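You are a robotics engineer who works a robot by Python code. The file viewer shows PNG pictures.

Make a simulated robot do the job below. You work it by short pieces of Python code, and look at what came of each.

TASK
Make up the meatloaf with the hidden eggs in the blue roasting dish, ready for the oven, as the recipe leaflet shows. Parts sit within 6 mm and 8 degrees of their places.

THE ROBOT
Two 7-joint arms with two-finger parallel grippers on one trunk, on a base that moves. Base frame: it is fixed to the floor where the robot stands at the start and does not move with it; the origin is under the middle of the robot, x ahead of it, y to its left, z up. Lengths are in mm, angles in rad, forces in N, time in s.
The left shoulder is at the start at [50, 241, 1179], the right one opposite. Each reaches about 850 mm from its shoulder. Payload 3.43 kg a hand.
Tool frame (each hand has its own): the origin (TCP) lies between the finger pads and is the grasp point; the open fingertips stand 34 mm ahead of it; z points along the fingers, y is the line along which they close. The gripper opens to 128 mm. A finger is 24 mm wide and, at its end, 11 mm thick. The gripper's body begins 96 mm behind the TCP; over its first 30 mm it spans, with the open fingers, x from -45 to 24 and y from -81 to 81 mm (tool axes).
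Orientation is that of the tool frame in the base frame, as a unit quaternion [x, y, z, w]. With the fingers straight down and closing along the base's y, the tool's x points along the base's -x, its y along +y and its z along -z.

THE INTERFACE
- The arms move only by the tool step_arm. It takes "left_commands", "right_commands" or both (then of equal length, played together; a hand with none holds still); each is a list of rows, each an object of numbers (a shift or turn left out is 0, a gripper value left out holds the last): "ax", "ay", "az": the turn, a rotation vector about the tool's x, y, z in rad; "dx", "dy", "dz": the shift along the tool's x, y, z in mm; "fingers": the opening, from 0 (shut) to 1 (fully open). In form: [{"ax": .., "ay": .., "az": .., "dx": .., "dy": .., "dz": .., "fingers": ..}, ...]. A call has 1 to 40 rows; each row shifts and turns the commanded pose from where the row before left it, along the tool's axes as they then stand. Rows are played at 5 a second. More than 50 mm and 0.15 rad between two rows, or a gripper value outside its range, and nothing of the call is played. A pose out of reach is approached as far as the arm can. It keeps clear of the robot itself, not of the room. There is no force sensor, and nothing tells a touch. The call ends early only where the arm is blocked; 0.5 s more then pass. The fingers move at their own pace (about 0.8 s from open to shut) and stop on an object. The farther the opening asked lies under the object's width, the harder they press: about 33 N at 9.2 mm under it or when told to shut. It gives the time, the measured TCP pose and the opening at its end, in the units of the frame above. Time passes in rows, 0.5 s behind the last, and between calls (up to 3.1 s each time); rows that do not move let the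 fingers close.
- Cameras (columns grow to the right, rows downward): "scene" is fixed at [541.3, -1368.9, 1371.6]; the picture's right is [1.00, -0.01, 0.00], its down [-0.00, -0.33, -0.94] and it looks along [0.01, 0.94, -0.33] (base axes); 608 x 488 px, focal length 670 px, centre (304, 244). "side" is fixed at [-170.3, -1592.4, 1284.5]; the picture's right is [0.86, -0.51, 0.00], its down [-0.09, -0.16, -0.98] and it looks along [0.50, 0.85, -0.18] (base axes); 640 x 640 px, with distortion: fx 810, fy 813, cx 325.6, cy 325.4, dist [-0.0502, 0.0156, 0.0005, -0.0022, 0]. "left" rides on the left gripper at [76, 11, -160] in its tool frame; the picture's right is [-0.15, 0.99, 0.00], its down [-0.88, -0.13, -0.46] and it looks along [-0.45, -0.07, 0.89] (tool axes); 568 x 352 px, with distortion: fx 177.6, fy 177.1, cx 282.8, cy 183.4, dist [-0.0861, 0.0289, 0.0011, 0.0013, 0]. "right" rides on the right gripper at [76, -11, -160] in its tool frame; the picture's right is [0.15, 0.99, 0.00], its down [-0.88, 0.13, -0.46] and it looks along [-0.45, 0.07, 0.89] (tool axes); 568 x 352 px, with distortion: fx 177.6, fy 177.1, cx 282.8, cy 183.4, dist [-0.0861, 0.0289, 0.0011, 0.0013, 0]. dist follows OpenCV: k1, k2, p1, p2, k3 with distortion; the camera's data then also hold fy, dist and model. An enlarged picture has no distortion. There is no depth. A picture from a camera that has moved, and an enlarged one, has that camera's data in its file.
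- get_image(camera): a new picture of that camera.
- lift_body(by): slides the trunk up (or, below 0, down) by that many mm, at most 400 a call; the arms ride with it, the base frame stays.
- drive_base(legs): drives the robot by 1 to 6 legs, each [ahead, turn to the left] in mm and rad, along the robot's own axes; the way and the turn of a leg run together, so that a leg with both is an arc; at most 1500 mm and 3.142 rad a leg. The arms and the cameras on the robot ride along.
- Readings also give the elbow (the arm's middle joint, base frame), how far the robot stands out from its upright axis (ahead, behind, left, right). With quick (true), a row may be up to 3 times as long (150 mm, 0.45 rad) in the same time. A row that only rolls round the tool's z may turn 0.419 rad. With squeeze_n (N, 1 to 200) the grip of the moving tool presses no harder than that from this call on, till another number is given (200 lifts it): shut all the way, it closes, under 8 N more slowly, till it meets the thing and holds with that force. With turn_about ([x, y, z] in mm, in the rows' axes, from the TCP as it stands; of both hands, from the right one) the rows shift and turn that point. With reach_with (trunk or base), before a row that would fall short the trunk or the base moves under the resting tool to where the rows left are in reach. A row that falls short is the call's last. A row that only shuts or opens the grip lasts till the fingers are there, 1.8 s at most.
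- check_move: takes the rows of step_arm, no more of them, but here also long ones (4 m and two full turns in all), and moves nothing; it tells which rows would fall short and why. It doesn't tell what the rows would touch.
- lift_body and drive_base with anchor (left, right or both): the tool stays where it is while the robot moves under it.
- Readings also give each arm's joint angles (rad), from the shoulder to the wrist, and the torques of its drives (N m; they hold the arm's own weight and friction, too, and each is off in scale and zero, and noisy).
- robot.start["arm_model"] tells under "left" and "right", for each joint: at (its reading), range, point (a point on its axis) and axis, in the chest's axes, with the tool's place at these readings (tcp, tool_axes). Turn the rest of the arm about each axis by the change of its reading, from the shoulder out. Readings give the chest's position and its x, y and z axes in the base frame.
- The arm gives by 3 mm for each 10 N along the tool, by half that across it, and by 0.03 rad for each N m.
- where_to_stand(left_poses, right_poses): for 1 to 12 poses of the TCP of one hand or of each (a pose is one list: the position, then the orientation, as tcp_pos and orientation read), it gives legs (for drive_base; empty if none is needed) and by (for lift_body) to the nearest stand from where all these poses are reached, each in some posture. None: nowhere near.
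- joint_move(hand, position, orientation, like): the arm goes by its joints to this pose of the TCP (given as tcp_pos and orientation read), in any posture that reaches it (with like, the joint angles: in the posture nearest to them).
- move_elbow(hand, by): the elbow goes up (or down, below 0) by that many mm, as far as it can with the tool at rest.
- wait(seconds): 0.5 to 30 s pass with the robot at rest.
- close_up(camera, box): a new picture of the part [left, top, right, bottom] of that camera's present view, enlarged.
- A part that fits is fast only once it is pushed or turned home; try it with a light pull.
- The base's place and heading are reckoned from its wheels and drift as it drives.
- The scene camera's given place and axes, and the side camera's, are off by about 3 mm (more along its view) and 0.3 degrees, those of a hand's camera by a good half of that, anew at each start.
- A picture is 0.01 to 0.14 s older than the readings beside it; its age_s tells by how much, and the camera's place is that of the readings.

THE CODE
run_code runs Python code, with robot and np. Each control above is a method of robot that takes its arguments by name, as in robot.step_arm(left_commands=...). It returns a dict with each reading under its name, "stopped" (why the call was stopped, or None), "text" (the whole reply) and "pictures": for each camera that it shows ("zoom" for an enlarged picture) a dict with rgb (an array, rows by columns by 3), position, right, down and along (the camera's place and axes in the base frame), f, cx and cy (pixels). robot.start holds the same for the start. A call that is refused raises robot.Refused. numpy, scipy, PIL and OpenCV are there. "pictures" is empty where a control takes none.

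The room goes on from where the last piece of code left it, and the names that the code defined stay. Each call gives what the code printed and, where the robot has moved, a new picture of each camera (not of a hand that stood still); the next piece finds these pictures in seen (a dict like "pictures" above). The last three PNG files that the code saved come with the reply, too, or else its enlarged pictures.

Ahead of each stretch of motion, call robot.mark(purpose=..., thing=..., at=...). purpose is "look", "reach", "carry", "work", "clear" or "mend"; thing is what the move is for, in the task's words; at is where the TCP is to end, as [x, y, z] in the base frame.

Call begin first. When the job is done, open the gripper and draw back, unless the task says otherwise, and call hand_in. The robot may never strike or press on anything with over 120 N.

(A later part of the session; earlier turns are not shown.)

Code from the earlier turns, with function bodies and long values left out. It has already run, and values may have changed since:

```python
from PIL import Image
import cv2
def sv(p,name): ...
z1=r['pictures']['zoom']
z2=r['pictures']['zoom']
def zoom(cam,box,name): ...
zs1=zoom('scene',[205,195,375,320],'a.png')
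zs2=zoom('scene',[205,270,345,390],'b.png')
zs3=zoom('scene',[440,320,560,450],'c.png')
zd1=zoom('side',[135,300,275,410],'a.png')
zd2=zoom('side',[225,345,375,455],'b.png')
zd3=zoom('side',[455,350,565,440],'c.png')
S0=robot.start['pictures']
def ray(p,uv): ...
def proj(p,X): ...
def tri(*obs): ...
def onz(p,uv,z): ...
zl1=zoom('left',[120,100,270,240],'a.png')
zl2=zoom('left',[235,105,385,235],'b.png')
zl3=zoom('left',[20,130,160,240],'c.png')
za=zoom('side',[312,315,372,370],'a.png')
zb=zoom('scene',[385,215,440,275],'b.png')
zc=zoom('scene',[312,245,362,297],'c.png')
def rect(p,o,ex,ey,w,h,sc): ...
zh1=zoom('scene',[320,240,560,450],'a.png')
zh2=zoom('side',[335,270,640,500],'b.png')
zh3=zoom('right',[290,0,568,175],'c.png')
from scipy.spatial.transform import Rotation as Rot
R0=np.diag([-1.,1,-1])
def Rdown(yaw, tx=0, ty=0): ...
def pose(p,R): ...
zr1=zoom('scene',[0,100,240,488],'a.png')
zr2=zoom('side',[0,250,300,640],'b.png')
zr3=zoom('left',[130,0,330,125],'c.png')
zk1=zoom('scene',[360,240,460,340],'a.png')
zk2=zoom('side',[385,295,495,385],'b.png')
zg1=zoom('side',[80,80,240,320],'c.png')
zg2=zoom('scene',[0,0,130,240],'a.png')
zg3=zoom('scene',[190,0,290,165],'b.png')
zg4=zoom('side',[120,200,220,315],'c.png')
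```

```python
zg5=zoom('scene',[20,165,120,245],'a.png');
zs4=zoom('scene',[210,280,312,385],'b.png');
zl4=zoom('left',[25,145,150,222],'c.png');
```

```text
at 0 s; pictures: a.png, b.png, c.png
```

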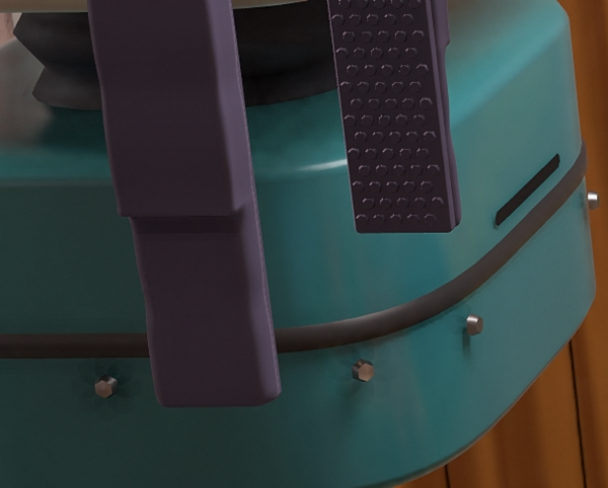

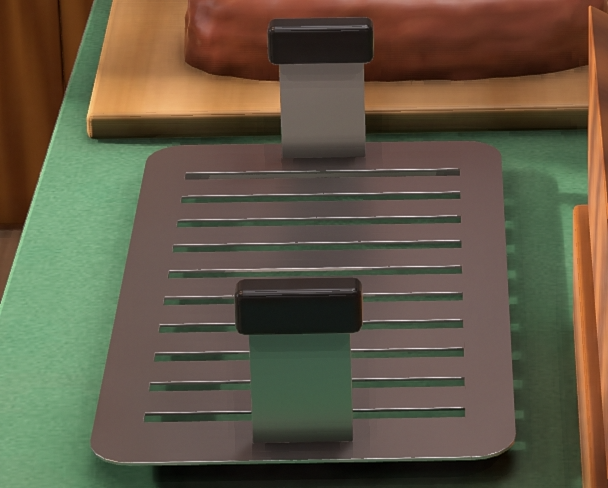

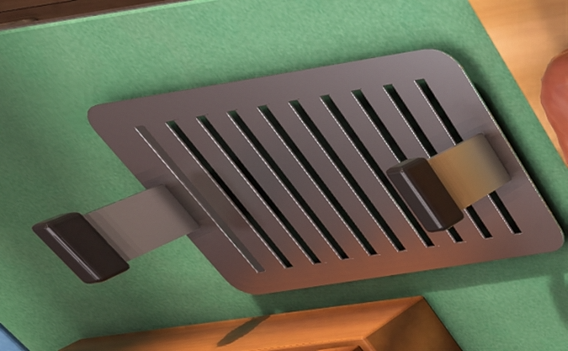

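```python
from scipy.optimize import least_squares
def tag(p,cam,pid=0,stand=0):
    p['cam']=cam;p['pid']=pid;p['stand']=stand;return p
for p in (z2,zs1,zs2,zs3,zb,zc,zh1,zr1,zk1,zg2,zg3,zg5,zs4,S0['scene']): tag(p,'scene')
for p in (z1,zd1,zd2,zd3,za,zh2,zr2,zk2,zg1,zg4,S0['side']): tag(p,'side')
for p in (zl1,zl2,zl3,zl4,zr3,S0['left']): tag(p,'left')
for p in (zh3,S0['right']): tag(p,'right')
OBS={};KNOWN={}
def ob(n,*o): OBS.setdefault(n,[]).extend(o)
for i,(a,b) in enumerate([((114,29),(58,143)),((132,42),(149,125)),((150,98),(245,147)),((167,204),(345,214)),((276,71),(184,175)),((327,90),(297,159)),((356,152),(402,185)),((359,263),(492,252)),((473,212),(412,269)),((508,279),(512,295)),((507,373),(590,350))]):
    ob('sk%d'%i,(zk1,a),(zk2,b))
ob('thole',(zs3,(342,344)),(zd3,(435,427))); ob('dial',(zs3,(348,198)),(zd3,(436,242)))
ob('blk1',(zs3,(279,403)),(zd3,(441,473)));ob('blk2',(zs3,(463,403)),(zd3,(597,441)));ob('blk3',(zs3,(275,457)),(zd3,(441,543)))
ob('brd1',(zs1,(34,416)),(zd1,(367,543)),(zl1,(124,106)));ob('brd2',(zd1,(135,408)),(zl1,(377,60)));ob('brd3',(zs1,(510,231)),(zl1,(443,287)))
ob('hole',(zs1,(271,294)),(zd1,(559,381)),(zl1,(222,223)))
ob('slotA',(zs4,(144,418)),(zd2,(305,470)),(zl4,(138,127)))
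ob('slotB',(zs4,(465,412)),(zd2,(535,428)),(zl4,(261,271)))
ob('slotC',(zs4,(185,176)),(zd2,(97,354)),(zl4,(419,80)))
ob('slotD',(zs4,(459,172)),(zd2,(315,320)),(zl4,(518,233)))
ob('lf1',(z1,(185,48)),(z2,(303,31)));ob('lf2',(z1,(622,100)),(z2,(466,132)));ob('lf3',(za,(134,63)),(zb,(300,17)));ob('lf4',(za,(390,131)),(zb,(386,126)))
ob('skb',(zs1,(444,82)),(zd1,(371,223)),(zl2,(417,243)));OBS['skb'].pop()
ob('skb2',(zs1,(461,200)),(zl2,(160,271)))
ob('wtop',(zh1,(30,96)),(zh2,(27,247)),(zs2,(497,46)),(zd2,(527,108)),(zl3,(327,289)))
ob('wb1',(zh1,(38,477)),(zh2,(204,468)));ob('wb2',(zh1,(311,473)),(zh2,(353,434)))
st=robot.start
def TR(r,h): return np.array(r[h+'_tcp_pos'],float),Rot.from_quat(r[h+'_orientation']).as_matrix()
pr,Rr=TR(st,'right');pl,Rl=TR(st,'left')
ob('rf1',(zg5,(404,232)),(zg4,(209,522)));KNOWN['rf1']=pr+Rr@[0,64,34]
ob('rf2',(zg5,(216,406)),(zg4,(391,593)));KNOWN['rf2']=pr+Rr@[0,-75,34]
ob('lf_2',(zg3,(313,464)));KNOWN['lf_2']=pl+Rl@[0,-75,34]
CAL={}
def corr(p,C=None):
    C=CAL if C is None else C
    q=dict(p); R=np.array([p['right'],p['down'],p['along']],float).T; o=np.array(p['position'],float)
    u,_,vt=np.linalg.svd(R);R=u@vt
    for key in (p['cam'],(p['cam'],p['pid'])):
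        if key in C:
            c=C[key]; o=o+R@c[3:]; R=R@Rot.from_rotvec(c[:3]*1e-3).as_matrix()
    if p['cam'] in('left','right') and ('stand',p['stand']) in C:
        c=C[('stand',p['stand'])];Q=Rot.from_rotvec([0,0,c[2]*1e-3]).as_matrix();piv=np.array([500,-100,0.])
        o=Q@(o-piv)+piv+[c[0],c[1],0];R=Q@R
    q['position']=o;q['right'],q['down'],q['along']=R.T;return q
def T3(*obs): return tri(*[(corr(p),uv) for p,uv in obs])
def Z(p,uv,z): return onz(corr(p),uv,z)
SAMEZ=[['blk3','wb1','wb2'],['slotA','slotB','slotC','slotD'],['brd1','brd2','brd3'],['blk1','blk2','thole']]
def BA(verbose=True):
    global CAL,PT
    keys={'scene':np.array([4,4,4,2.5,2.5,5.]),'side':np.array([4,4,4,2.5,2.5,5.]),'left':np.array([2.5]*3+[1.5]*3),'right':np.array([2.5]*3+[1.5]*3)}
    for n,l in OBS.items():
        for p,uv in l:
            if p['cam'] in('left','right'):
                keys[(p['cam'],p['pid'])]=np.array([1.5]*3+[.5]*3)
                if p['stand']>0: keys[('stand',p['stand'])]=np.array([15,15,30.])
    names=list(OBS);x0=[np.zeros(len(s)) if k not in CAL else CAL[k] for k,s in keys.items()]
    for n in names: x0.append(KNOWN[n] if n in KNOWN else T3(*OBS[n])[0])
    x0=np.concatenate(x0).astype(float)
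    def un(x):
        C={};i=0
        for k,s in keys.items(): C[k]=x[i:i+len(s)];i+=len(s)
        return C,dict(zip(names,x[i:].reshape(-1,3)))
    def res(x,rep=False):
        C,P=un(x);r=[C[k]/s for k,s in keys.items()];cache={}
        for n in names:
            e_=[]
            for p,uv in OBS[n]:
                if id(p) not in cache: cache[id(p)]=corr(p,C)
                e=proj(cache[id(p)],P[n])[0]-uv;r.append(e/1.3);e_.append(round(float(np.linalg.norm(e)),1))
            if n in KNOWN: r.append((P[n]-KNOWN[n])/1.0)
            if rep: print(n,np.round(P[n],1),e_)
        for g in SAMEZ:
            zz=np.array([P[n][2] for n in g]);r.append((zz-zz.mean())/0.4)
        return np.concatenate(r)
    s=least_squares(res,x0,loss='soft_l1',f_scale=2.0,max_nfev=25)
    CAL,PT=un(s.x)
    if verbose: res(s.x,True)
    for k,v in CAL.items(): print(k,np.round(v,1))
BA()
```

```text
sk0 [ 646.8 -448.2 1042.6] [0.2, 0.2]
sk1 [ 646.8 -493.8 1054.9] [0.0, 0.0]
sk2 [ 646.7 -539.9 1055.2] [0.2, 0.2]
sk3 [ 646.2 -586.2 1043.3] [0.3, 0.3]
sk4 [ 696.3 -445.8 1027.9] [0.1, 0.1]
sk5 [ 703.5 -492.3 1039.3] [0.3, 0.4]
sk6 [ 703.4 -541.4 1039.4] [0.8, 0.8]
sk7 [ 696.2 -590.6 1028.2] [0.1, 0.1]
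sk8 [ 747.6 -494.3 1001.6] [0.4, 0.4]
sk9 [ 747.5 -540.9 1001.4] [0.8, 0.9]
sk10 [ 737.9 -586.5  994.4] [0.3, 0.3]
thole [ 816.4 -617.   870.9] [0.4, 0.3]
dial [ 813.1 -616.8  928.5] [0.3, 0.2]
blk1 [ 784.9 -651.5  871. ] [0.5, 0.4]
blk2 [ 846.6 -652.7  871.1] [0.4, 0.7]
blk3 [ 784.9 -652.9  850.4] [0.4, 0.6]
brd1 [ 386.2 -249.4  858.9] [1.2, 1.1, 1.9]
brd2 [380.8  10.3 858.9] [0.3, 0.2]
brd3 [648.3  15.  859.1] [0.8, 0.8]
hole [ 506.3 -180.4  896.8] [0.3, 0.3, 0.6]
slotA [ 430.9 -483.3  859.5] [1.6, 2.1, 1.4]
slotB [ 534.7 -482.2  859.5] [1.4, 1.7, 1.2]
slotC [ 428.6 -303.1  859.3] [1.2, 2.7, 1.6]
slotD [ 532.7 -302.7  859.3] [1.2, 1.4, 1.2]
lf1 [ 884.2  257.3 1111.6] [0.1, 0.2]
lf2 [ 904.1 -162.2 1113.6] [0.3, 0.3]
lf3 [790.7  40.5 935.6] [0.7, 0.9]
lf4 [797.  -56.5 935.9] [0.7, 0.9]
skb [620.  297.1 871. ] [0.0, 0.0]
skb2 [618.3  41.7 870. ] [1.7, 7.3]
wtop [ 579.3 -393.5  964.7] [2.8, 5.4, 3.3, 13.4, 88.7]
wb1 [ 573.3 -657.7  850.6] [0.7, 0.9]
wb2 [ 721.8 -656.2  850.6] [0.3, 0.6]
rf1 [ 222.8 -397.3 1096.3] [0.1, 0.1]
rf2 [ 223.4 -535.6 1096.8] [0.6, 0.5]
lf_2 [ 422.7   48.5 1071.5] [1.2]
scene [-0.6 -1.8  4.5  0.6  1.1 -1.1]
side [-4.6 -0.5 -0.5  1.1  0.1  1.7]
left [-2.4 -0.4  4.2 -0.4  0.2 -3.9]
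right [-0. -0. -0.  0.  0.  0.]
('left', 0) [-0.8 -0.2  1.3 -0.   0.  -0.3]
at 0 s; pictures: none, as the robot has not moved
```

```python
OBS['wtop'].pop(); del OBS['skb2']; BA(False)
def ortho(p,xr,yr,z,sc=3,grid=10,lab=True):
    # picture: columns = +y ... shown as seen from the robot: up = +x, left = +y
    q=corr(p);W=int((yr[1]-yr[0])*sc);H=int((xr[1]-xr[0])*sc)
    U,V=np.meshgrid(np.arange(W),np.arange(H))
    X=np.c_[xr[1]-V.ravel()/sc,yr[1]-U.ravel()/sc,np.full(U.size,z)]
    uv=proj(q,X).astype(np.float32)
    im=cv2.remap(p['rgb'].astype(np.uint8),uv[:,0].reshape(H,W),uv[:,1].reshape(H,W),cv2.INTER_CUBIC)
    if grid:
        ov=im.copy()
        for x in range(int(np.ceil(xr[0]/grid)*grid),int(xr[1])+1,grid):
            v=int(round((xr[1]-x)*sc));cv2.line(ov,(0,v),(W,v),(255,255,0) if x%50==0 else (255,255,255),1)
        for y in range(int(np.ceil(yr[0]/grid)*grid),int(yr[1])+1,grid):
            u=int(round((yr[1]-y)*sc));cv2.line(ov,(u,0),(u,H),(255,255,0) if y%50==0 else (255,255,255),1)
        im=cv2.addWeighted(ov,.3,im,.7,0)
        st_=50 if sc<4 else 20
        for x in range(int(np.ceil(xr[0]/st_)*st_),int(xr[1])+1,st_): cv2.putText(im,str(x),(2,int((xr[1]-x)*sc)+4),0,.4,(255,255,0),1,cv2.LINE_AA)
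        for y in range(int(np.ceil(yr[0]/st_)*st_),int(yr[1])+1,st_): cv2.putText(im,str(y),(int((yr[1]-y)*sc)-12,12),0,.4,(255,255,0),1,cv2.LINE_AA)
    return im
def save(im,n): Image.fromarray(im).save(n)
def dense(P,close=True,n=8):
    P=np.array(P,float)
    if close: P=np.vstack([P,P[:1]])
    return np.vstack([np.linspace(a,b,n,endpoint=False) for a,b in zip(P[:-1],P[1:])]+[P[-1:]])
def over(p,curves,up=1,col=(0,255,0)):
    im=p['rgb'].astype(np.uint8).copy()
    if up!=1: im=cv2.resize(im,None,fx=up,fy=up,interpolation=cv2.INTER_CUBIC)
    q=corr(p)
    for c in curves:
        uv=(proj(q,c)+.5)*up-.5
        for a in uv: cv2.circle(im,(int(a[0]*16),int(a[1]*16)),14,col,-1,cv2.LINE_AA,4)
    return im
def rrect(c,lx,ly,r,yaw,z,step=4):
    pts=[]
    for sx,sy,a0 in((1,1,0),(-1,1,90),(-1,-1,180),(1,-1,270)):
        a=np.radians(np.linspace(a0,a0+90,5));pts.append(np.c_[sx*(lx/2-r)+r*np.cos(a),sy*(ly/2-r)+r*np.sin(a)])
    P=np.vstack(pts);P=np.vstack([P,P[:1]]);s=np.r_[0,np.cumsum(np.linalg.norm(np.diff(P,axis=0),axis=1))]
    t=np.arange(0,s[-1],step);P=np.c_[np.interp(t,s,P[:,0]),np.interp(t,s,P[:,1])]
    y=np.radians(yaw);P=P@np.array([[np.cos(y),np.sin(y)],[-np.sin(y),np.cos(y)]])+c[:2]
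    return np.c_[P,np.full(len(P),z)]
print(T3((zs1,(157,183)),(zd1,(203,333)),(zl2,(121,103))))
save(np.vstack([ortho(p,(400,600),(20,310),882) for p in (zl2,zs1)]),'a.png')
save(ortho(zl4,(400,570),(-530,-250),859.5,sc=4),'b.png')
save(ortho(zl1,(380,660),(-250,20),895,sc=3.5),'c.png')
```

```text
scene [-0.4 -0.8  2.6 -0.1  0.6 -1.8]
side [-3.7 -0.6 -2.1  1.5  0.6  0.3]
left [-0.2 -0.9  1.8 -0.6  0.  -1.2]
right [ 0. -0.  0.  0.  0.  0.]
('left', 0) [-0.1 -0.3  0.6 -0.1  0.  -0.1]
(array([429.1,  47.3, 881.8]), array([0.9, 0.7, 0.4]))
at 0 s; pictures: a.png, b.png, c.png
```

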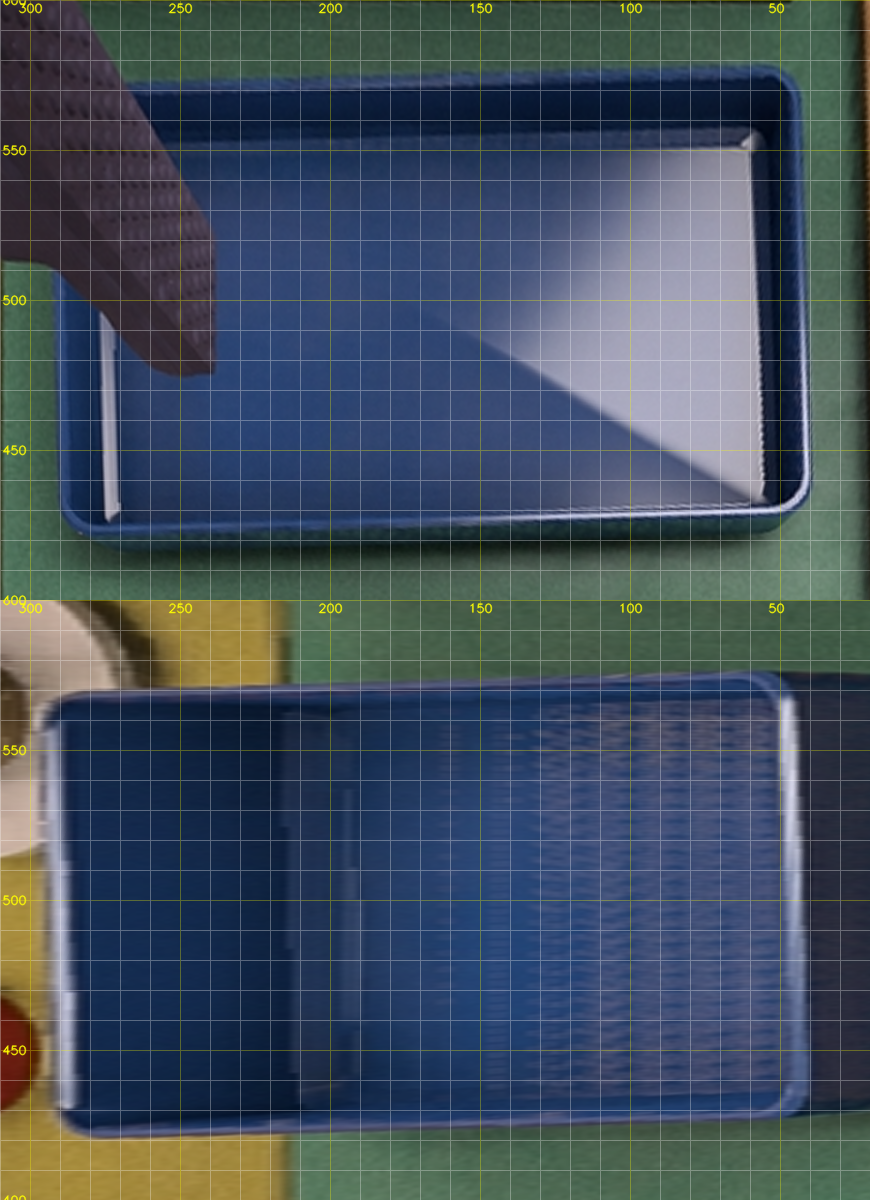

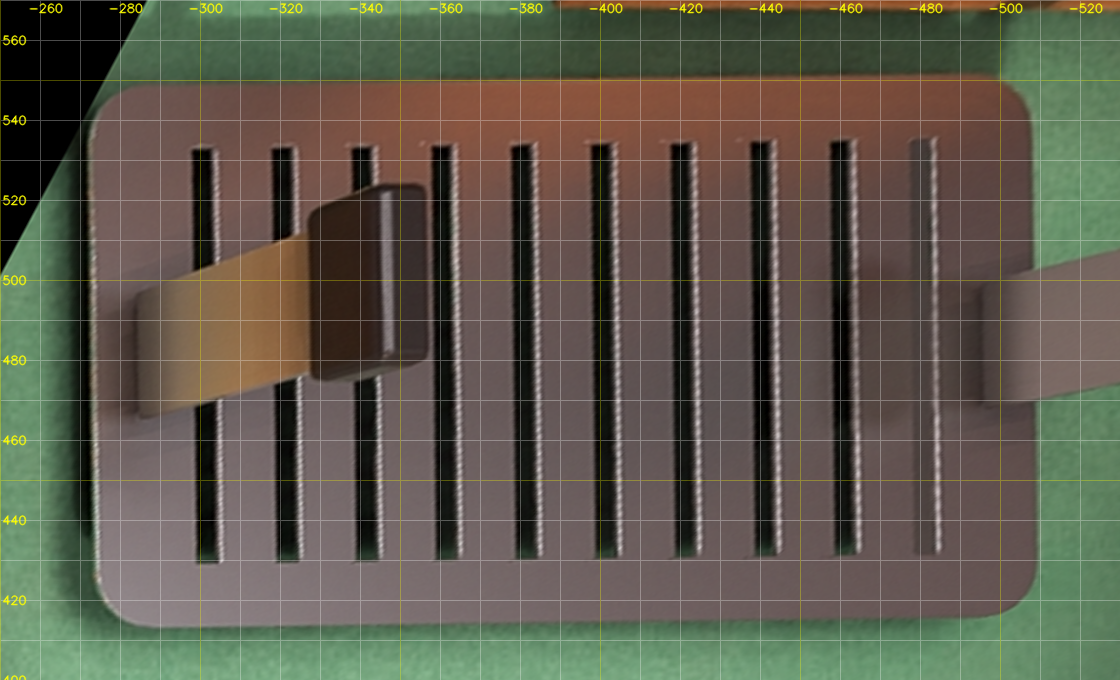

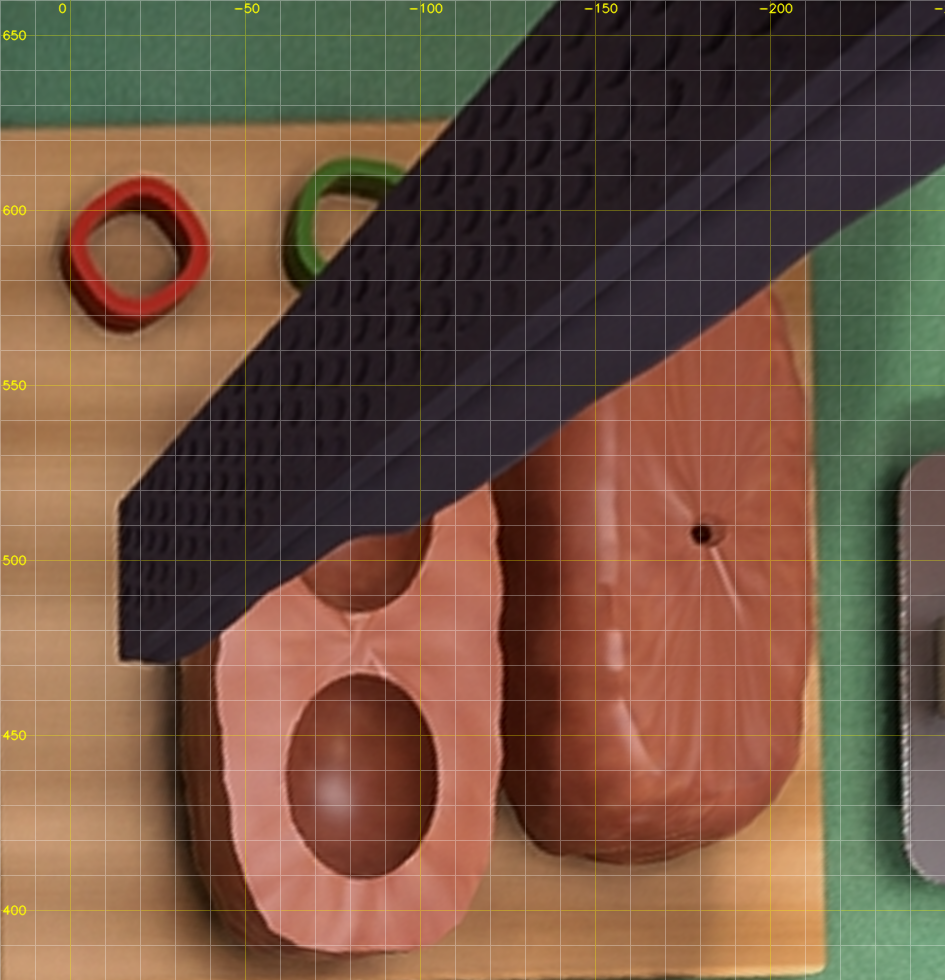

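```python
def rowfrom(p0,Ra,p1,Rb,f=None):
    d=Ra.T@(np.array(p1)-p0);a=Rot.from_matrix(Ra.T@Rb).as_rotvec()
    r=dict(dx=float(d[0]),dy=float(d[1]),dz=float(d[2]),ax=float(a[0]),ay=float(a[1]),az=float(a[2]))
    if f is not None: r['fingers']=float(f)
    return r
def virt(seq,b):
    Q=Rot.from_euler('z',-b[2]).as_matrix()
    return [(Q@(np.array(p,float)-[b[0],b[1],0]),Q@Rdown(y)) for p,y in seq]
def chk(seq,p,R,hand='right'):
    rows=[]
    for p1,R1 in seq: rows.append(rowfrom(p,R,p1,R1));p,R=p1,R1
    return robot.check_move(**{hand+'_commands':rows})['text']
seqA=[((483,-497,1000),0),((483,-497,923),0),((483,-497,1040),0),((502,60,1040),0),((502,60,926),0),((502,60,1000),0),((476,-82,1000),0),((476,-82,905),0),((476,-82,1000),0),((500,166,1000),90),((500,166,908),90),((500,166,1060),90),((819,-461,1060),90),((819,-461,908),90),((819,-461,1060),90),((499,204,1060),90),((499,204,930),90)]
seqB=[((483,-497,1100),0),((500,166,1060),90),((819,-400,1060),90),((814,-617,1060),90),((814,-617,950),90),((814,-617,1080),90),((814,-400,1100),90),((500,166,1100),90),((499,211,965),90),((506,-180,1000),0),((506,-180,905),0)]
for b in [(116,-214,.85),(110,-190,.75),(100,-250,1.0)]:
    print(b);print(chk(virt(seqA,b),pr,Rr));print(chk(virt(seqB,b),pr,Rr))
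print(T3((zr1,(82,243)),(zh3,(276,150))), T3((zg5,(474,324)),(zh3,(398,227))),T3((zg5,(363,371)),(zh3,(449,118))),T3((zg5,(592,200)),(zh3,(432,261))))
```

```text
(116, -214, 0.85)
right hand would fall short: row 2, 3, 4, 5, 6, 7, 8, 9, 10, 11, 12, 13, 16, 17 (row 2: joint 4 at its end (1 is at the shoulder); short by 38.0 mm and 0.0 rad; another posture of the arm reaches the last pose; with reach_with the robot looks for a place from which the rows are in reach)
right hand would fall short: row 2, 3, 8, 9, 10, 11 (row 2: joint 4 at its end (1 is at the shoulder); short by 566.0 mm and 1.344 rad; another posture of the arm reaches the last pose; with reach_with the robot looks for a place from which the rows are in reach)
(110, -190, 0.75)
right hand would fall short: row 4, 5, 6, 7, 8, 9, 10, 11, 12, 13, 16, 17 (row 4: joint 4 at its end (1 is at the shoulder); short by 497.0 mm and 0.0 rad; another posture of the arm reaches the last pose; with reach_with the robot looks for a place from which the rows are in reach)
right hand would fall short: row 2, 3, 8, 9, 10, 11 (row 2: the arm would meet the robot's body; short by 498.0 mm and 1.169 rad; another posture of the arm reaches the last pose; with reach_with the robot looks for a place from which the rows are in reach)
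(100, -250, 1.0)
right hand would fall short: row 2, 3, 4, 5, 6, 7, 8, 9, 10, 11, 12, 13, 16, 17 (row 2: joint 4 at its end (1 is at the shoulder); short by 58.0 mm and 0.0 rad; another posture of the arm reaches the last pose; with reach_with the robot looks for a place from which the rows are in reach)
right hand would fall short: row 2, 3, 8, 9, 10, 11 (row 2: joint 4 at its end (1 is at the shoulder); short by 570.0 mm and 1.344 rad; another posture of the arm reaches the last pose; with reach_with the robot looks for a place from which the rows are in reach)
(array([  69.7, -171.7,  847.8]), array([17., 17.])) (array([ 133.1, -117.9,  979. ]), array([17.5, 17.5])) (array([  72.7, -116.1,  965.2]), array([37.6, 37.6])) (array([ 161.7,  -94.7, 1008.2]), array([25.5, 25.5]))
at 0 s; pictures: scene, side
```

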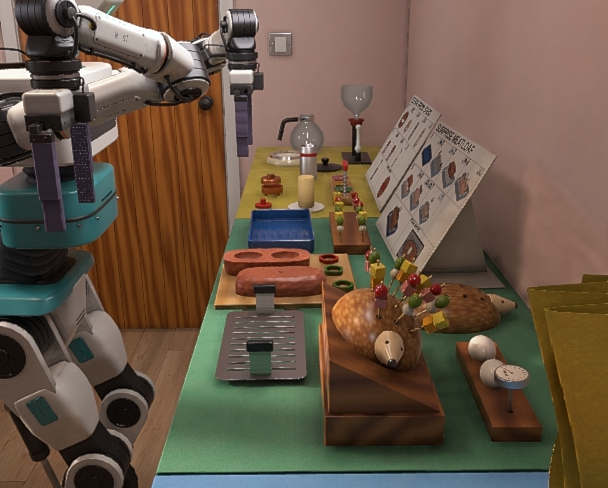

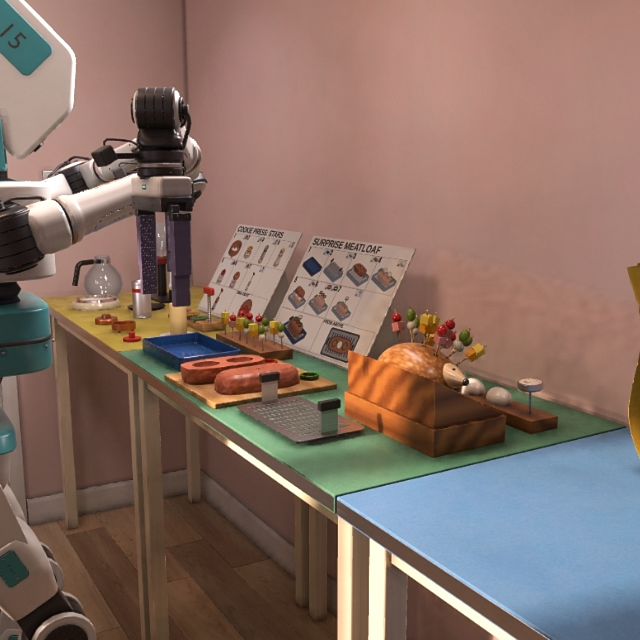

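```python
seq=[((483,-497,1000),0),((483,-497,923),0),((483,-497,1000),0),((502,60,1000),0),((502,60,926),0),((502,60,1000),0),((476,-82,1000),0),((476,-82,905),0)]
print(chk(virt(seq,(0,0,0)),pr,Rr))
for y in (90,-90):
    seq=[((420,380,1106),0),((476,-82,1050),0),((476,-82,905),0),((476,-82,1000),0),((500,166,1000),y),((500,166,908),y)]
    print(y,chk(virt(seq,(0,0,0)),pl,Rl,'left'))
AM=robot.start['arm_model']
def FK(h,q):
    m=AM[h];R=np.eye(3);t=np.zeros(3);pts=[]
    for i in range(7):
        a=np.array(m['axis'][i]);a=a/np.linalg.norm(a);c=np.array(m['point'][i]);pts.append(R@c+t)
        Ri=Rot.from_rotvec(a*(q[i]-m['at'][i])).as_matrix();t=R@(c-Ri@c)+t;R=R@Ri
    return R@np.array(m['tcp'])+t,R@np.array(m['tool_axes']).T,pts
def IKfam(h,p,R,b,cz=1180,q0=None,n=13):
    # postures over the elbow's swivel (0 = up, + = outward)
    Q=Rot.from_euler('z',-b[2]).as_matrix();pc=Q@(np.array(p,float)-[b[0],b[1],cz]);Rc=Q@R
    s=np.array(AM[h]['point'][1]);w=pc-Rc[:,2]*236;ax=(w-s)/np.linalg.norm(w-s);up=np.array([0,0,1.])-ax*ax[2];up/=np.linalg.norm(up);out=np.cross(ax,up)*(1 if h=='right' else -1)
    lo,hi=np.array(AM[h]['range']).T;o=[]
    sg=1 if h=='right' else -1
    for sw in np.linspace(-60,120,n):
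        e=np.cos(np.radians(sw))*up+np.sin(np.radians(sw))*out
        def f(q):
            t,Rt,pts=FK(h,q);v=pts[3]-s;v=v-ax*(v@ax);v/=np.linalg.norm(v)+1e-9
            return np.r_[t-pc,200*Rot.from_matrix(Rt.T@Rc).as_rotvec(),100*(v-e)]
        best=None
        for g in ([1.8,.3,-sg*np.radians(sw),1.2,-sg*np.radians(sw),1.4,0],[1.8,.3,sg*np.radians(sw),1.2,sg*np.radians(sw),1.4,0]):
            r=least_squares(f,np.clip(g,lo+.01,hi-.01),bounds=(lo,hi),max_nfev=40)
            if best is None or r.cost<best.cost: best=r
            if r.cost<2: break
        if best.cost<4: o.append((int(sw),np.round(best.x,2).tolist(),np.round(Q.T@FK(h,best.x)[2][3]+[b[0],b[1],cz]).tolist()))
    return o
b=(110,-190,.75)
for p,y in [((476,-82,905),0),((500,166,1000),90),((819,-461,908),90),((814,-617,950),90),((506,-180,905),0)]:
    print(p,y)
    for o in IKfam('right',p,Rdown(y),b,n=7): print('  ',o)
```

```text
right hand would fall short: row 4, 5, 6, 7, 8 (row 4: the arm would meet the robot's body; short by 476.0 mm and 0.0 rad; another posture of the arm reaches the last pose; with reach_with the robot looks for a place from which the rows are in reach)
90 every row is in reach
-90 left hand would fall short: row 5, 6 (row 5: joint 7 at its end (1 is at the shoulder); short by 90.0 mm and 0.576 rad; another posture of the arm reaches the last pose; with reach_with the robot looks for a place from which the rows are in reach)
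(476, -82, 905) 0
   (60, [2.08, 0.67, -2.29, 2.24, -1.47, 1.04, -1.0], [600.0, -311.0, 1291.0])
   (90, [1.48, 0.85, -1.62, 2.24, -1.69, 1.52, -1.0], [621.0, -345.0, 1159.0])
   (120, [0.85, 0.71, -0.92, 2.24, -1.93, 1.98, -1.11], [582.0, -340.0, 1028.0])
(500, 166, 1000) 90
   (60, [1.93, 0.05, -1.99, 1.13, -1.07, 1.39, -3.0], [524.0, -130.0, 1282.0])
   (90, [1.66, 0.1, -1.52, 1.13, -1.51, 1.66, -2.92], [545.0, -130.0, 1209.0])
   (120, [1.4, 0.02, -1.06, 1.13, -1.97, 1.94, -2.97], [529.0, -116.0, 1136.0])
(819, -461, 908) 90
   (-60, [1.82, 0.47, 1.94, 1.2, 1.17, 1.22, 0.76], [609.0, -268.0, 1240.0])
   (-30, [2.12, 0.61, 2.22, 1.2, 0.64, 0.98, 0.97], [599.0, -325.0, 1297.0])
   (0, [2.39, 0.82, 2.48, 1.2, -0.0, 0.89, 1.32], [581.0, -401.0, 1317.0])
(814, -617, 950) 90
   (-60, [1.9, 0.9, 1.8, 0.79, 1.08, 1.38, 0.7], [609.0, -402.0, 1233.0])
   (-30, [2.21, 0.96, 2.04, 0.79, 0.56, 1.23, 0.85], [591.0, -434.0, 1269.0])
   (0, [2.52, 1.07, 2.25, 0.79, -0.0, 1.18, 1.06], [566.0, -477.0, 1283.0])
   (30, [2.87, 1.21, 2.43, 0.79, -0.56, 1.23, 1.27], [542.0, -520.0, 1269.0])
(506, -180, 905) 0
   (90, [1.37, 1.26, -1.53, 2.43, -1.72, 1.52, -1.22], [590.0, -468.0, 1159.0])
   (120, [0.43, 0.97, -0.46, 2.43, -1.91, 2.0, -1.34], [549.0, -452.0, 1021.0])
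at 0 s; pictures: scene, side
```

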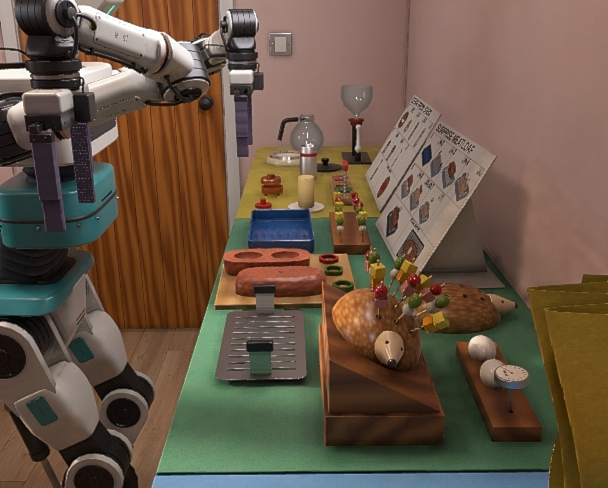

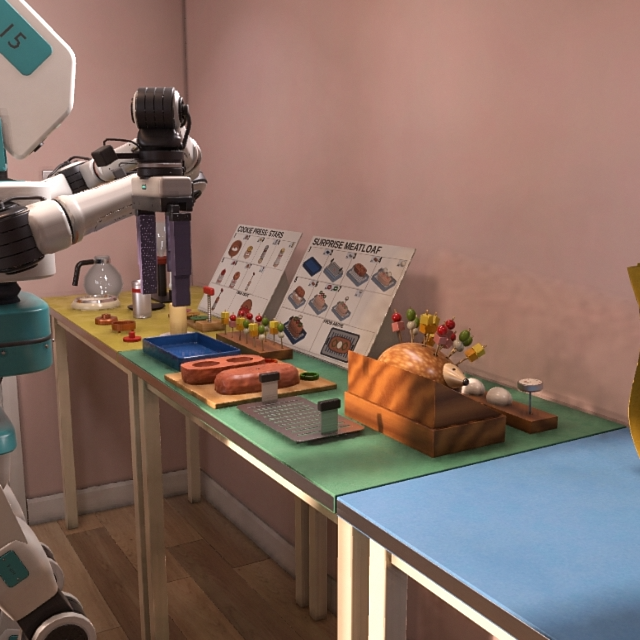

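```python
qs=np.array(st['right_joint angles'])
for p in [(400,-497,1130),(440,-497,1100),(483,-497,923),(502,60,926)]:
    print(p)
    for o in IKfam('right',p,Rdown(0),(0,0,0),n=13):
        if o[1][2]<0 or o[0]>0: print('  ',o)
b=(110,-190,.75)
for p,y in [((500,166,1000),-90),((819,-461,908),-90),((814,-617,950),-90),((620,-165,900),-90)]:
    print(p,y)
    for o in IKfam('right',p,Rdown(y),b,n=7): print('  ',o)
```

```text
(400, -497, 1130)
   (90, [2.67, 1.24, -2.36, 1.51, -1.28, 1.86, -2.96], [115.0, -529.0, 1276.0])
(440, -497, 1100)
   (90, [2.32, 1.2, -2.07, 1.4, -1.36, 1.81, -2.98], [151.0, -524.0, 1260.0])
   (105, [1.84, 1.23, -1.42, 1.4, -1.55, 1.98, -2.96], [166.0, -527.0, 1215.0])
(483, -497, 923)
   (15, [-0.84, 2.56, -0.14, 1.34, -0.34, 0.88, 2.82], [255.0, -414.0, 1336.0])
   (75, [1.88, 1.15, -2.09, 1.34, -1.39, 1.37, -3.0], [188.0, -517.0, 1214.0])
   (90, [1.48, 1.19, -1.51, 1.34, -1.6, 1.54, -2.99], [184.0, -521.0, 1169.0])
   (105, [1.1, 1.14, -0.96, 1.35, -1.8, 1.7, -3.0], [184.0, -516.0, 1125.0])
(502, 60, 926)
   (30, [2.01, -0.28, -2.43, 1.08, -0.61, 1.07, -2.25], [323.0, -143.0, 1292.0])
   (45, [1.91, -0.19, -2.23, 1.08, -0.88, 1.16, -2.14], [338.0, -168.0, 1270.0])
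   (60, [1.8, -0.12, -2.02, 1.08, -1.13, 1.28, -2.06], [350.0, -187.0, 1241.0])
   (75, [1.67, -0.07, -1.81, 1.08, -1.36, 1.41, -2.02], [357.0, -199.0, 1207.0])
   (90, [1.54, -0.06, -1.59, 1.08, -1.59, 1.54, -2.0], [358.0, -204.0, 1171.0])
   (105, [1.41, -0.07, -1.37, 1.08, -1.81, 1.68, -2.02], [355.0, -200.0, 1135.0])
   (120, [1.28, -0.11, -1.16, 1.08, -2.04, 1.81, -2.07], [346.0, -189.0, 1101.0])
(500, 166, 1000) -90
   (30, [2.15, -0.12, -2.43, 1.13, -0.57, 1.18, -0.06], [471.0, -116.0, 1335.0])
   (60, [1.93, 0.05, -1.99, 1.13, -1.07, 1.39, 0.14], [524.0, -130.0, 1282.0])
   (90, [1.66, 0.1, -1.52, 1.13, -1.51, 1.66, 0.22], [545.0, -130.0, 1209.0])
   (120, [1.4, 0.03, -1.06, 1.13, -1.97, 1.94, 0.17], [529.0, -116.0, 1136.0])
(819, -461, 908) -90
   (-60, [1.82, 0.47, 1.94, 1.2, 1.17, 1.22, -2.38], [609.0, -268.0, 1240.0])
   (-30, [2.12, 0.61, 2.22, 1.2, 0.64, 0.98, -2.17], [599.0, -325.0, 1297.0])
   (0, [-0.75, 2.33, -0.66, 1.2, 0.0, 0.89, -1.82], [581.0, -401.0, 1317.0])
   (30, [-0.5, 2.08, -0.43, 1.2, -0.64, 0.98, -1.47], [560.0, -476.0, 1297.0])
   (60, [-0.24, 1.8, -0.24, 1.2, -1.17, 1.22, -1.26], [543.0, -531.0, 1240.0])
(814, -617, 950) -90
   (-60, [1.9, 0.9, 1.8, 0.79, 1.08, 1.38, -2.44], [609.0, -402.0, 1233.0])
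   (-30, [2.21, 0.96, 2.04, 0.79, 0.56, 1.23, -2.3], [591.0, -434.0, 1269.0])
   (0, [-0.62, 2.07, -0.89, 0.79, 0.0, 1.18, -2.09], [566.0, -477.0, 1282.0])
   (30, [-0.28, 1.93, -0.72, 0.79, -0.56, 1.23, -1.88], [542.0, -520.0, 1269.0])
   (60, [0.18, 1.78, -0.67, 0.79, -1.08, 1.38, -1.73], [524.0, -552.0, 1233.0])
   (90, [1.46, 1.66, -1.45, 0.79, -1.57, 1.58, -1.68], [518.0, -564.0, 1183.0])
   (120, [2.95, 1.76, -2.45, 0.79, -2.06, 1.78, -1.73], [525.0, -552.0, 1133.0])
(620, -165, 900) -90
   (90, [1.36, 1.24, -1.47, 2.04, -1.68, 1.51, -0.03], [592.0, -464.0, 1157.0])
   (120, [0.54, 0.97, -0.44, 2.04, -1.96, 1.95, -0.14], [562.0, -442.0, 1033.0])
at 0 s; pictures: none, as the robot has not moved
```

```python
print(T3((zg5,(105,387)),(zh3,(449,118))),T3((zg5,(363,371)),(zh3,(398,227))),T3((zg5,(474,324)),(zh3,(432,261))))
zp1=tag(zoom('scene',[0,225,140,335],'a.png'),'scene')
zp2=tag(zoom('right',[390,0,530,140],'b.png'),'right')
zp3=tag(zoom('side',[0,280,200,480],'c.png'),'side')
```

```text
(array([  39.5, -139.2,  973.4]), array([1.1, 1.1])) (array([ 117.1, -126.6,  974.5]), array([1.1, 1.1])) (array([138.8, -76.8, 975. ]), array([1.4, 1.4]))
at 0 s; pictures: a.png, b.png, c.png
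```

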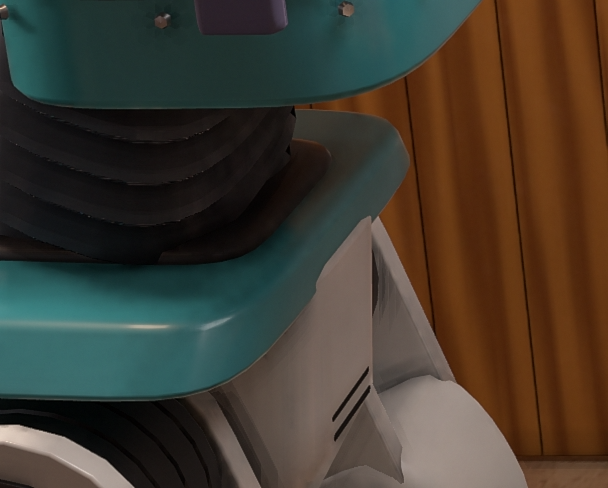

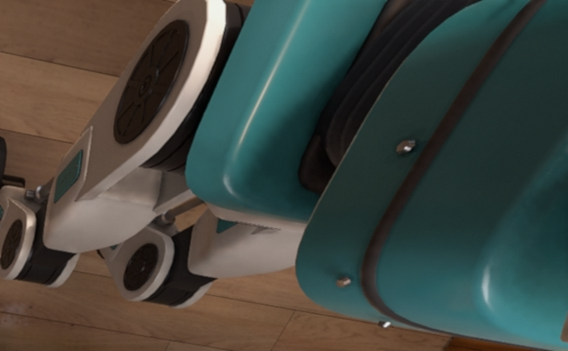

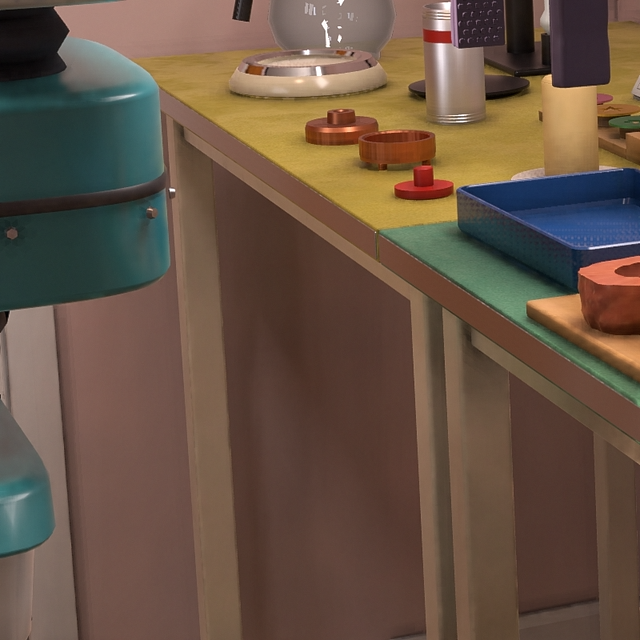

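```python
print('hip corner top',T3((zp1,(215,326)),(zp2,(230,188)),(zp3,(33,490))))
print('hip corner bottom',T3((zp1,(222,386)),(zp2,(188,187)),(zp3,(42,540))))
print('chest bottom',T3((zp1,(385,82)),(zp2,(300,285)),(zp3,(20,305))))
b=(165,-130,.42)
seqL=[((481,-285,1050),0),((481,-285,923),0),((481,-285,1010),0),((497,272,1010),0),((497,272,926),0),((497,272,1020),0),((476,-82,1020),0),((476,-82,905),0),((476,-82,1020),0),((500,166,1020),90),((500,166,908),90),((500,166,1050),90),((400,350,1050),45),((506,-180,1020),0),((506,-180,905),0),((506,-180,1020),0),((500,166,1040),90),((620,-165,1020),90),((620,-165,895),90)]
print(chk(virt(seqL[:12],b),pl,Rl,'left'))
for p,y in [((481,-285,923),0),((497,272,926),0),((500,166,908),90),((620,-165,895),90),((620,-165,895),0)]:
    print(p,y)
    for o in IKfam('left',p,Rdown(y),b,n=7): print('  ',o)
for p,y in [((499,128,1000),-90),((499,204,930),-90),((819,-461,908),-90),((819,-461,1070),-90),((814,-617,950),-90),((814,-617,1070),-90)]:
    print(p,y)
    for o in IKfam('right',p,Rdown(y),b,n=13):
        if o[0]>=45: print('  ',o)
```

```text
hip corner top (array([  42.7, -127.6,  823.2]), array([4.7, 3.4, 1.5]))
hip corner bottom (array([  44.9, -148.6,  800. ]), array([1.3, 0.9, 1.9]))
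chest bottom (array([ 92.8, -55.1, 904.1]), array([15.2, 33. , 38.3]))
left hand would fall short: row 1, 2, 3, 4 (row 1: the arm would meet the other arm; short by 182.0 mm and 0.175 rad; another posture of the arm reaches the last pose; with reach_with the robot looks for a place from which the rows are in reach)
(481, -285, 923) 0
(497, 272, 926) 0
   (60, [2.05, 0.7, -2.29, 1.77, -1.26, 1.14, -2.69], [241.0, 374.0, 1282.0])
   (90, [1.53, 0.84, -1.57, 1.77, -1.6, 1.54, -2.64], [225.0, 400.0, 1171.0])
   (120, [1.01, 0.7, -0.86, 1.77, -1.95, 1.95, -2.72], [232.0, 370.0, 1059.0])
(500, 166, 908) 90
   (60, [1.97, 0.51, -2.18, 1.88, -1.33, 1.09, -0.79], [296.0, 341.0, 1278.0])
   (90, [1.5, 0.64, -1.6, 1.87, -1.65, 1.52, -0.75], [281.0, 371.0, 1161.0])
   (120, [1.02, 0.53, -1.01, 1.87, -1.97, 1.93, -0.85], [275.0, 338.0, 1045.0])
(620, -165, 895) 90
(620, -165, 895) 0
(499, 128, 1000) -90
   (45, [2.13, -0.18, -2.06, 1.36, -0.85, 1.2, 0.11], [516.0, -156.0, 1333.0])
   (60, [1.98, -0.12, -1.87, 1.36, -1.09, 1.34, 0.21], [544.0, -163.0, 1296.0])
   (75, [1.82, -0.09, -1.68, 1.36, -1.3, 1.49, 0.28], [562.0, -165.0, 1254.0])
   (90, [1.66, -0.08, -1.49, 1.36, -1.5, 1.66, 0.3], [569.0, -163.0, 1209.0])
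   (105, [1.5, -0.11, -1.3, 1.36, -1.7, 1.82, 0.3], [566.0, -156.0, 1163.0])
   (120, [1.35, -0.17, -1.12, 1.36, -1.92, 1.99, 0.26], [551.0, -145.0, 1121.0])
(499, 204, 930) -90
   (60, [1.78, -0.4, -1.97, 0.92, -1.11, 1.32, 0.07], [502.0, -92.0, 1231.0])
   (75, [1.67, -0.38, -1.78, 0.9, -1.35, 1.43, 0.1], [510.0, -94.0, 1202.0])
   (90, [1.55, -0.37, -1.59, 0.9, -1.58, 1.55, 0.12], [514.0, -96.0, 1173.0])
   (105, [1.43, -0.38, -1.4, 0.9, -1.82, 1.66, 0.1], [510.0, -96.0, 1143.0])
   (120, [1.31, -0.4, -1.2, 0.91, -2.06, 1.77, 0.06], [500.0, -93.0, 1115.0])
(819, -461, 908) -90
   (60, [2.1, 1.13, -2.54, 1.19, -1.16, 1.22, -1.27], [541.0, -527.0, 1238.0])
   (75, [1.83, 1.22, -2.07, 1.19, -1.39, 1.37, -1.23], [535.0, -542.0, 1201.0])
   (90, [1.39, 1.25, -1.44, 1.19, -1.61, 1.51, -1.22], [531.0, -546.0, 1162.0])
   (105, [1.0, 1.19, -0.85, 1.19, -1.83, 1.66, -1.24], [530.0, -540.0, 1122.0])
   (120, [0.8, 1.08, -0.45, 1.19, -2.05, 1.8, -1.29], [531.0, -525.0, 1085.0])
(819, -461, 1070) -90
   (75, [2.37, 1.09, -2.41, 1.1, -1.23, 1.64, -1.28], [527.0, -527.0, 1280.0])
   (90, [2.11, 1.17, -1.95, 1.1, -1.44, 1.77, -1.25], [534.0, -534.0, 1244.0])
   (105, [1.76, 1.19, -1.4, 1.1, -1.67, 1.91, -1.25], [543.0, -532.0, 1209.0])
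(814, -617, 950) -90
   (60, [2.12, 1.21, -2.57, 0.74, -1.09, 1.41, -1.75], [527.0, -546.0, 1228.0])
   (75, [1.95, 1.28, -2.17, 0.76, -1.32, 1.48, -1.71], [521.0, -556.0, 1208.0])
   (90, [1.61, 1.31, -1.6, 0.76, -1.57, 1.58, -1.7], [519.0, -559.0, 1183.0])
   (105, [1.26, 1.29, -1.02, 0.76, -1.81, 1.68, -1.71], [521.0, -556.0, 1158.0])
   (120, [1.04, 1.22, -0.57, 0.76, -2.06, 1.77, -1.75], [526.0, -548.0, 1136.0])
(814, -617, 1070) -90
   (75, [2.29, 1.14, -2.43, 0.6, -1.26, 1.7, -1.79], [529.0, -534.0, 1262.0])
   (90, [2.14, 1.18, -2.04, 0.6, -1.51, 1.77, -1.78], [531.0, -538.0, 1244.0])
   (105, [1.94, 1.2, -1.6, 0.6, -1.76, 1.85, -1.78], [535.0, -538.0, 1226.0])
   (120, [1.73, 1.19, -1.16, 0.6, -2.01, 1.93, -1.81], [542.0, -533.0, 1209.0])
at 0 s; pictures: scene, side
```

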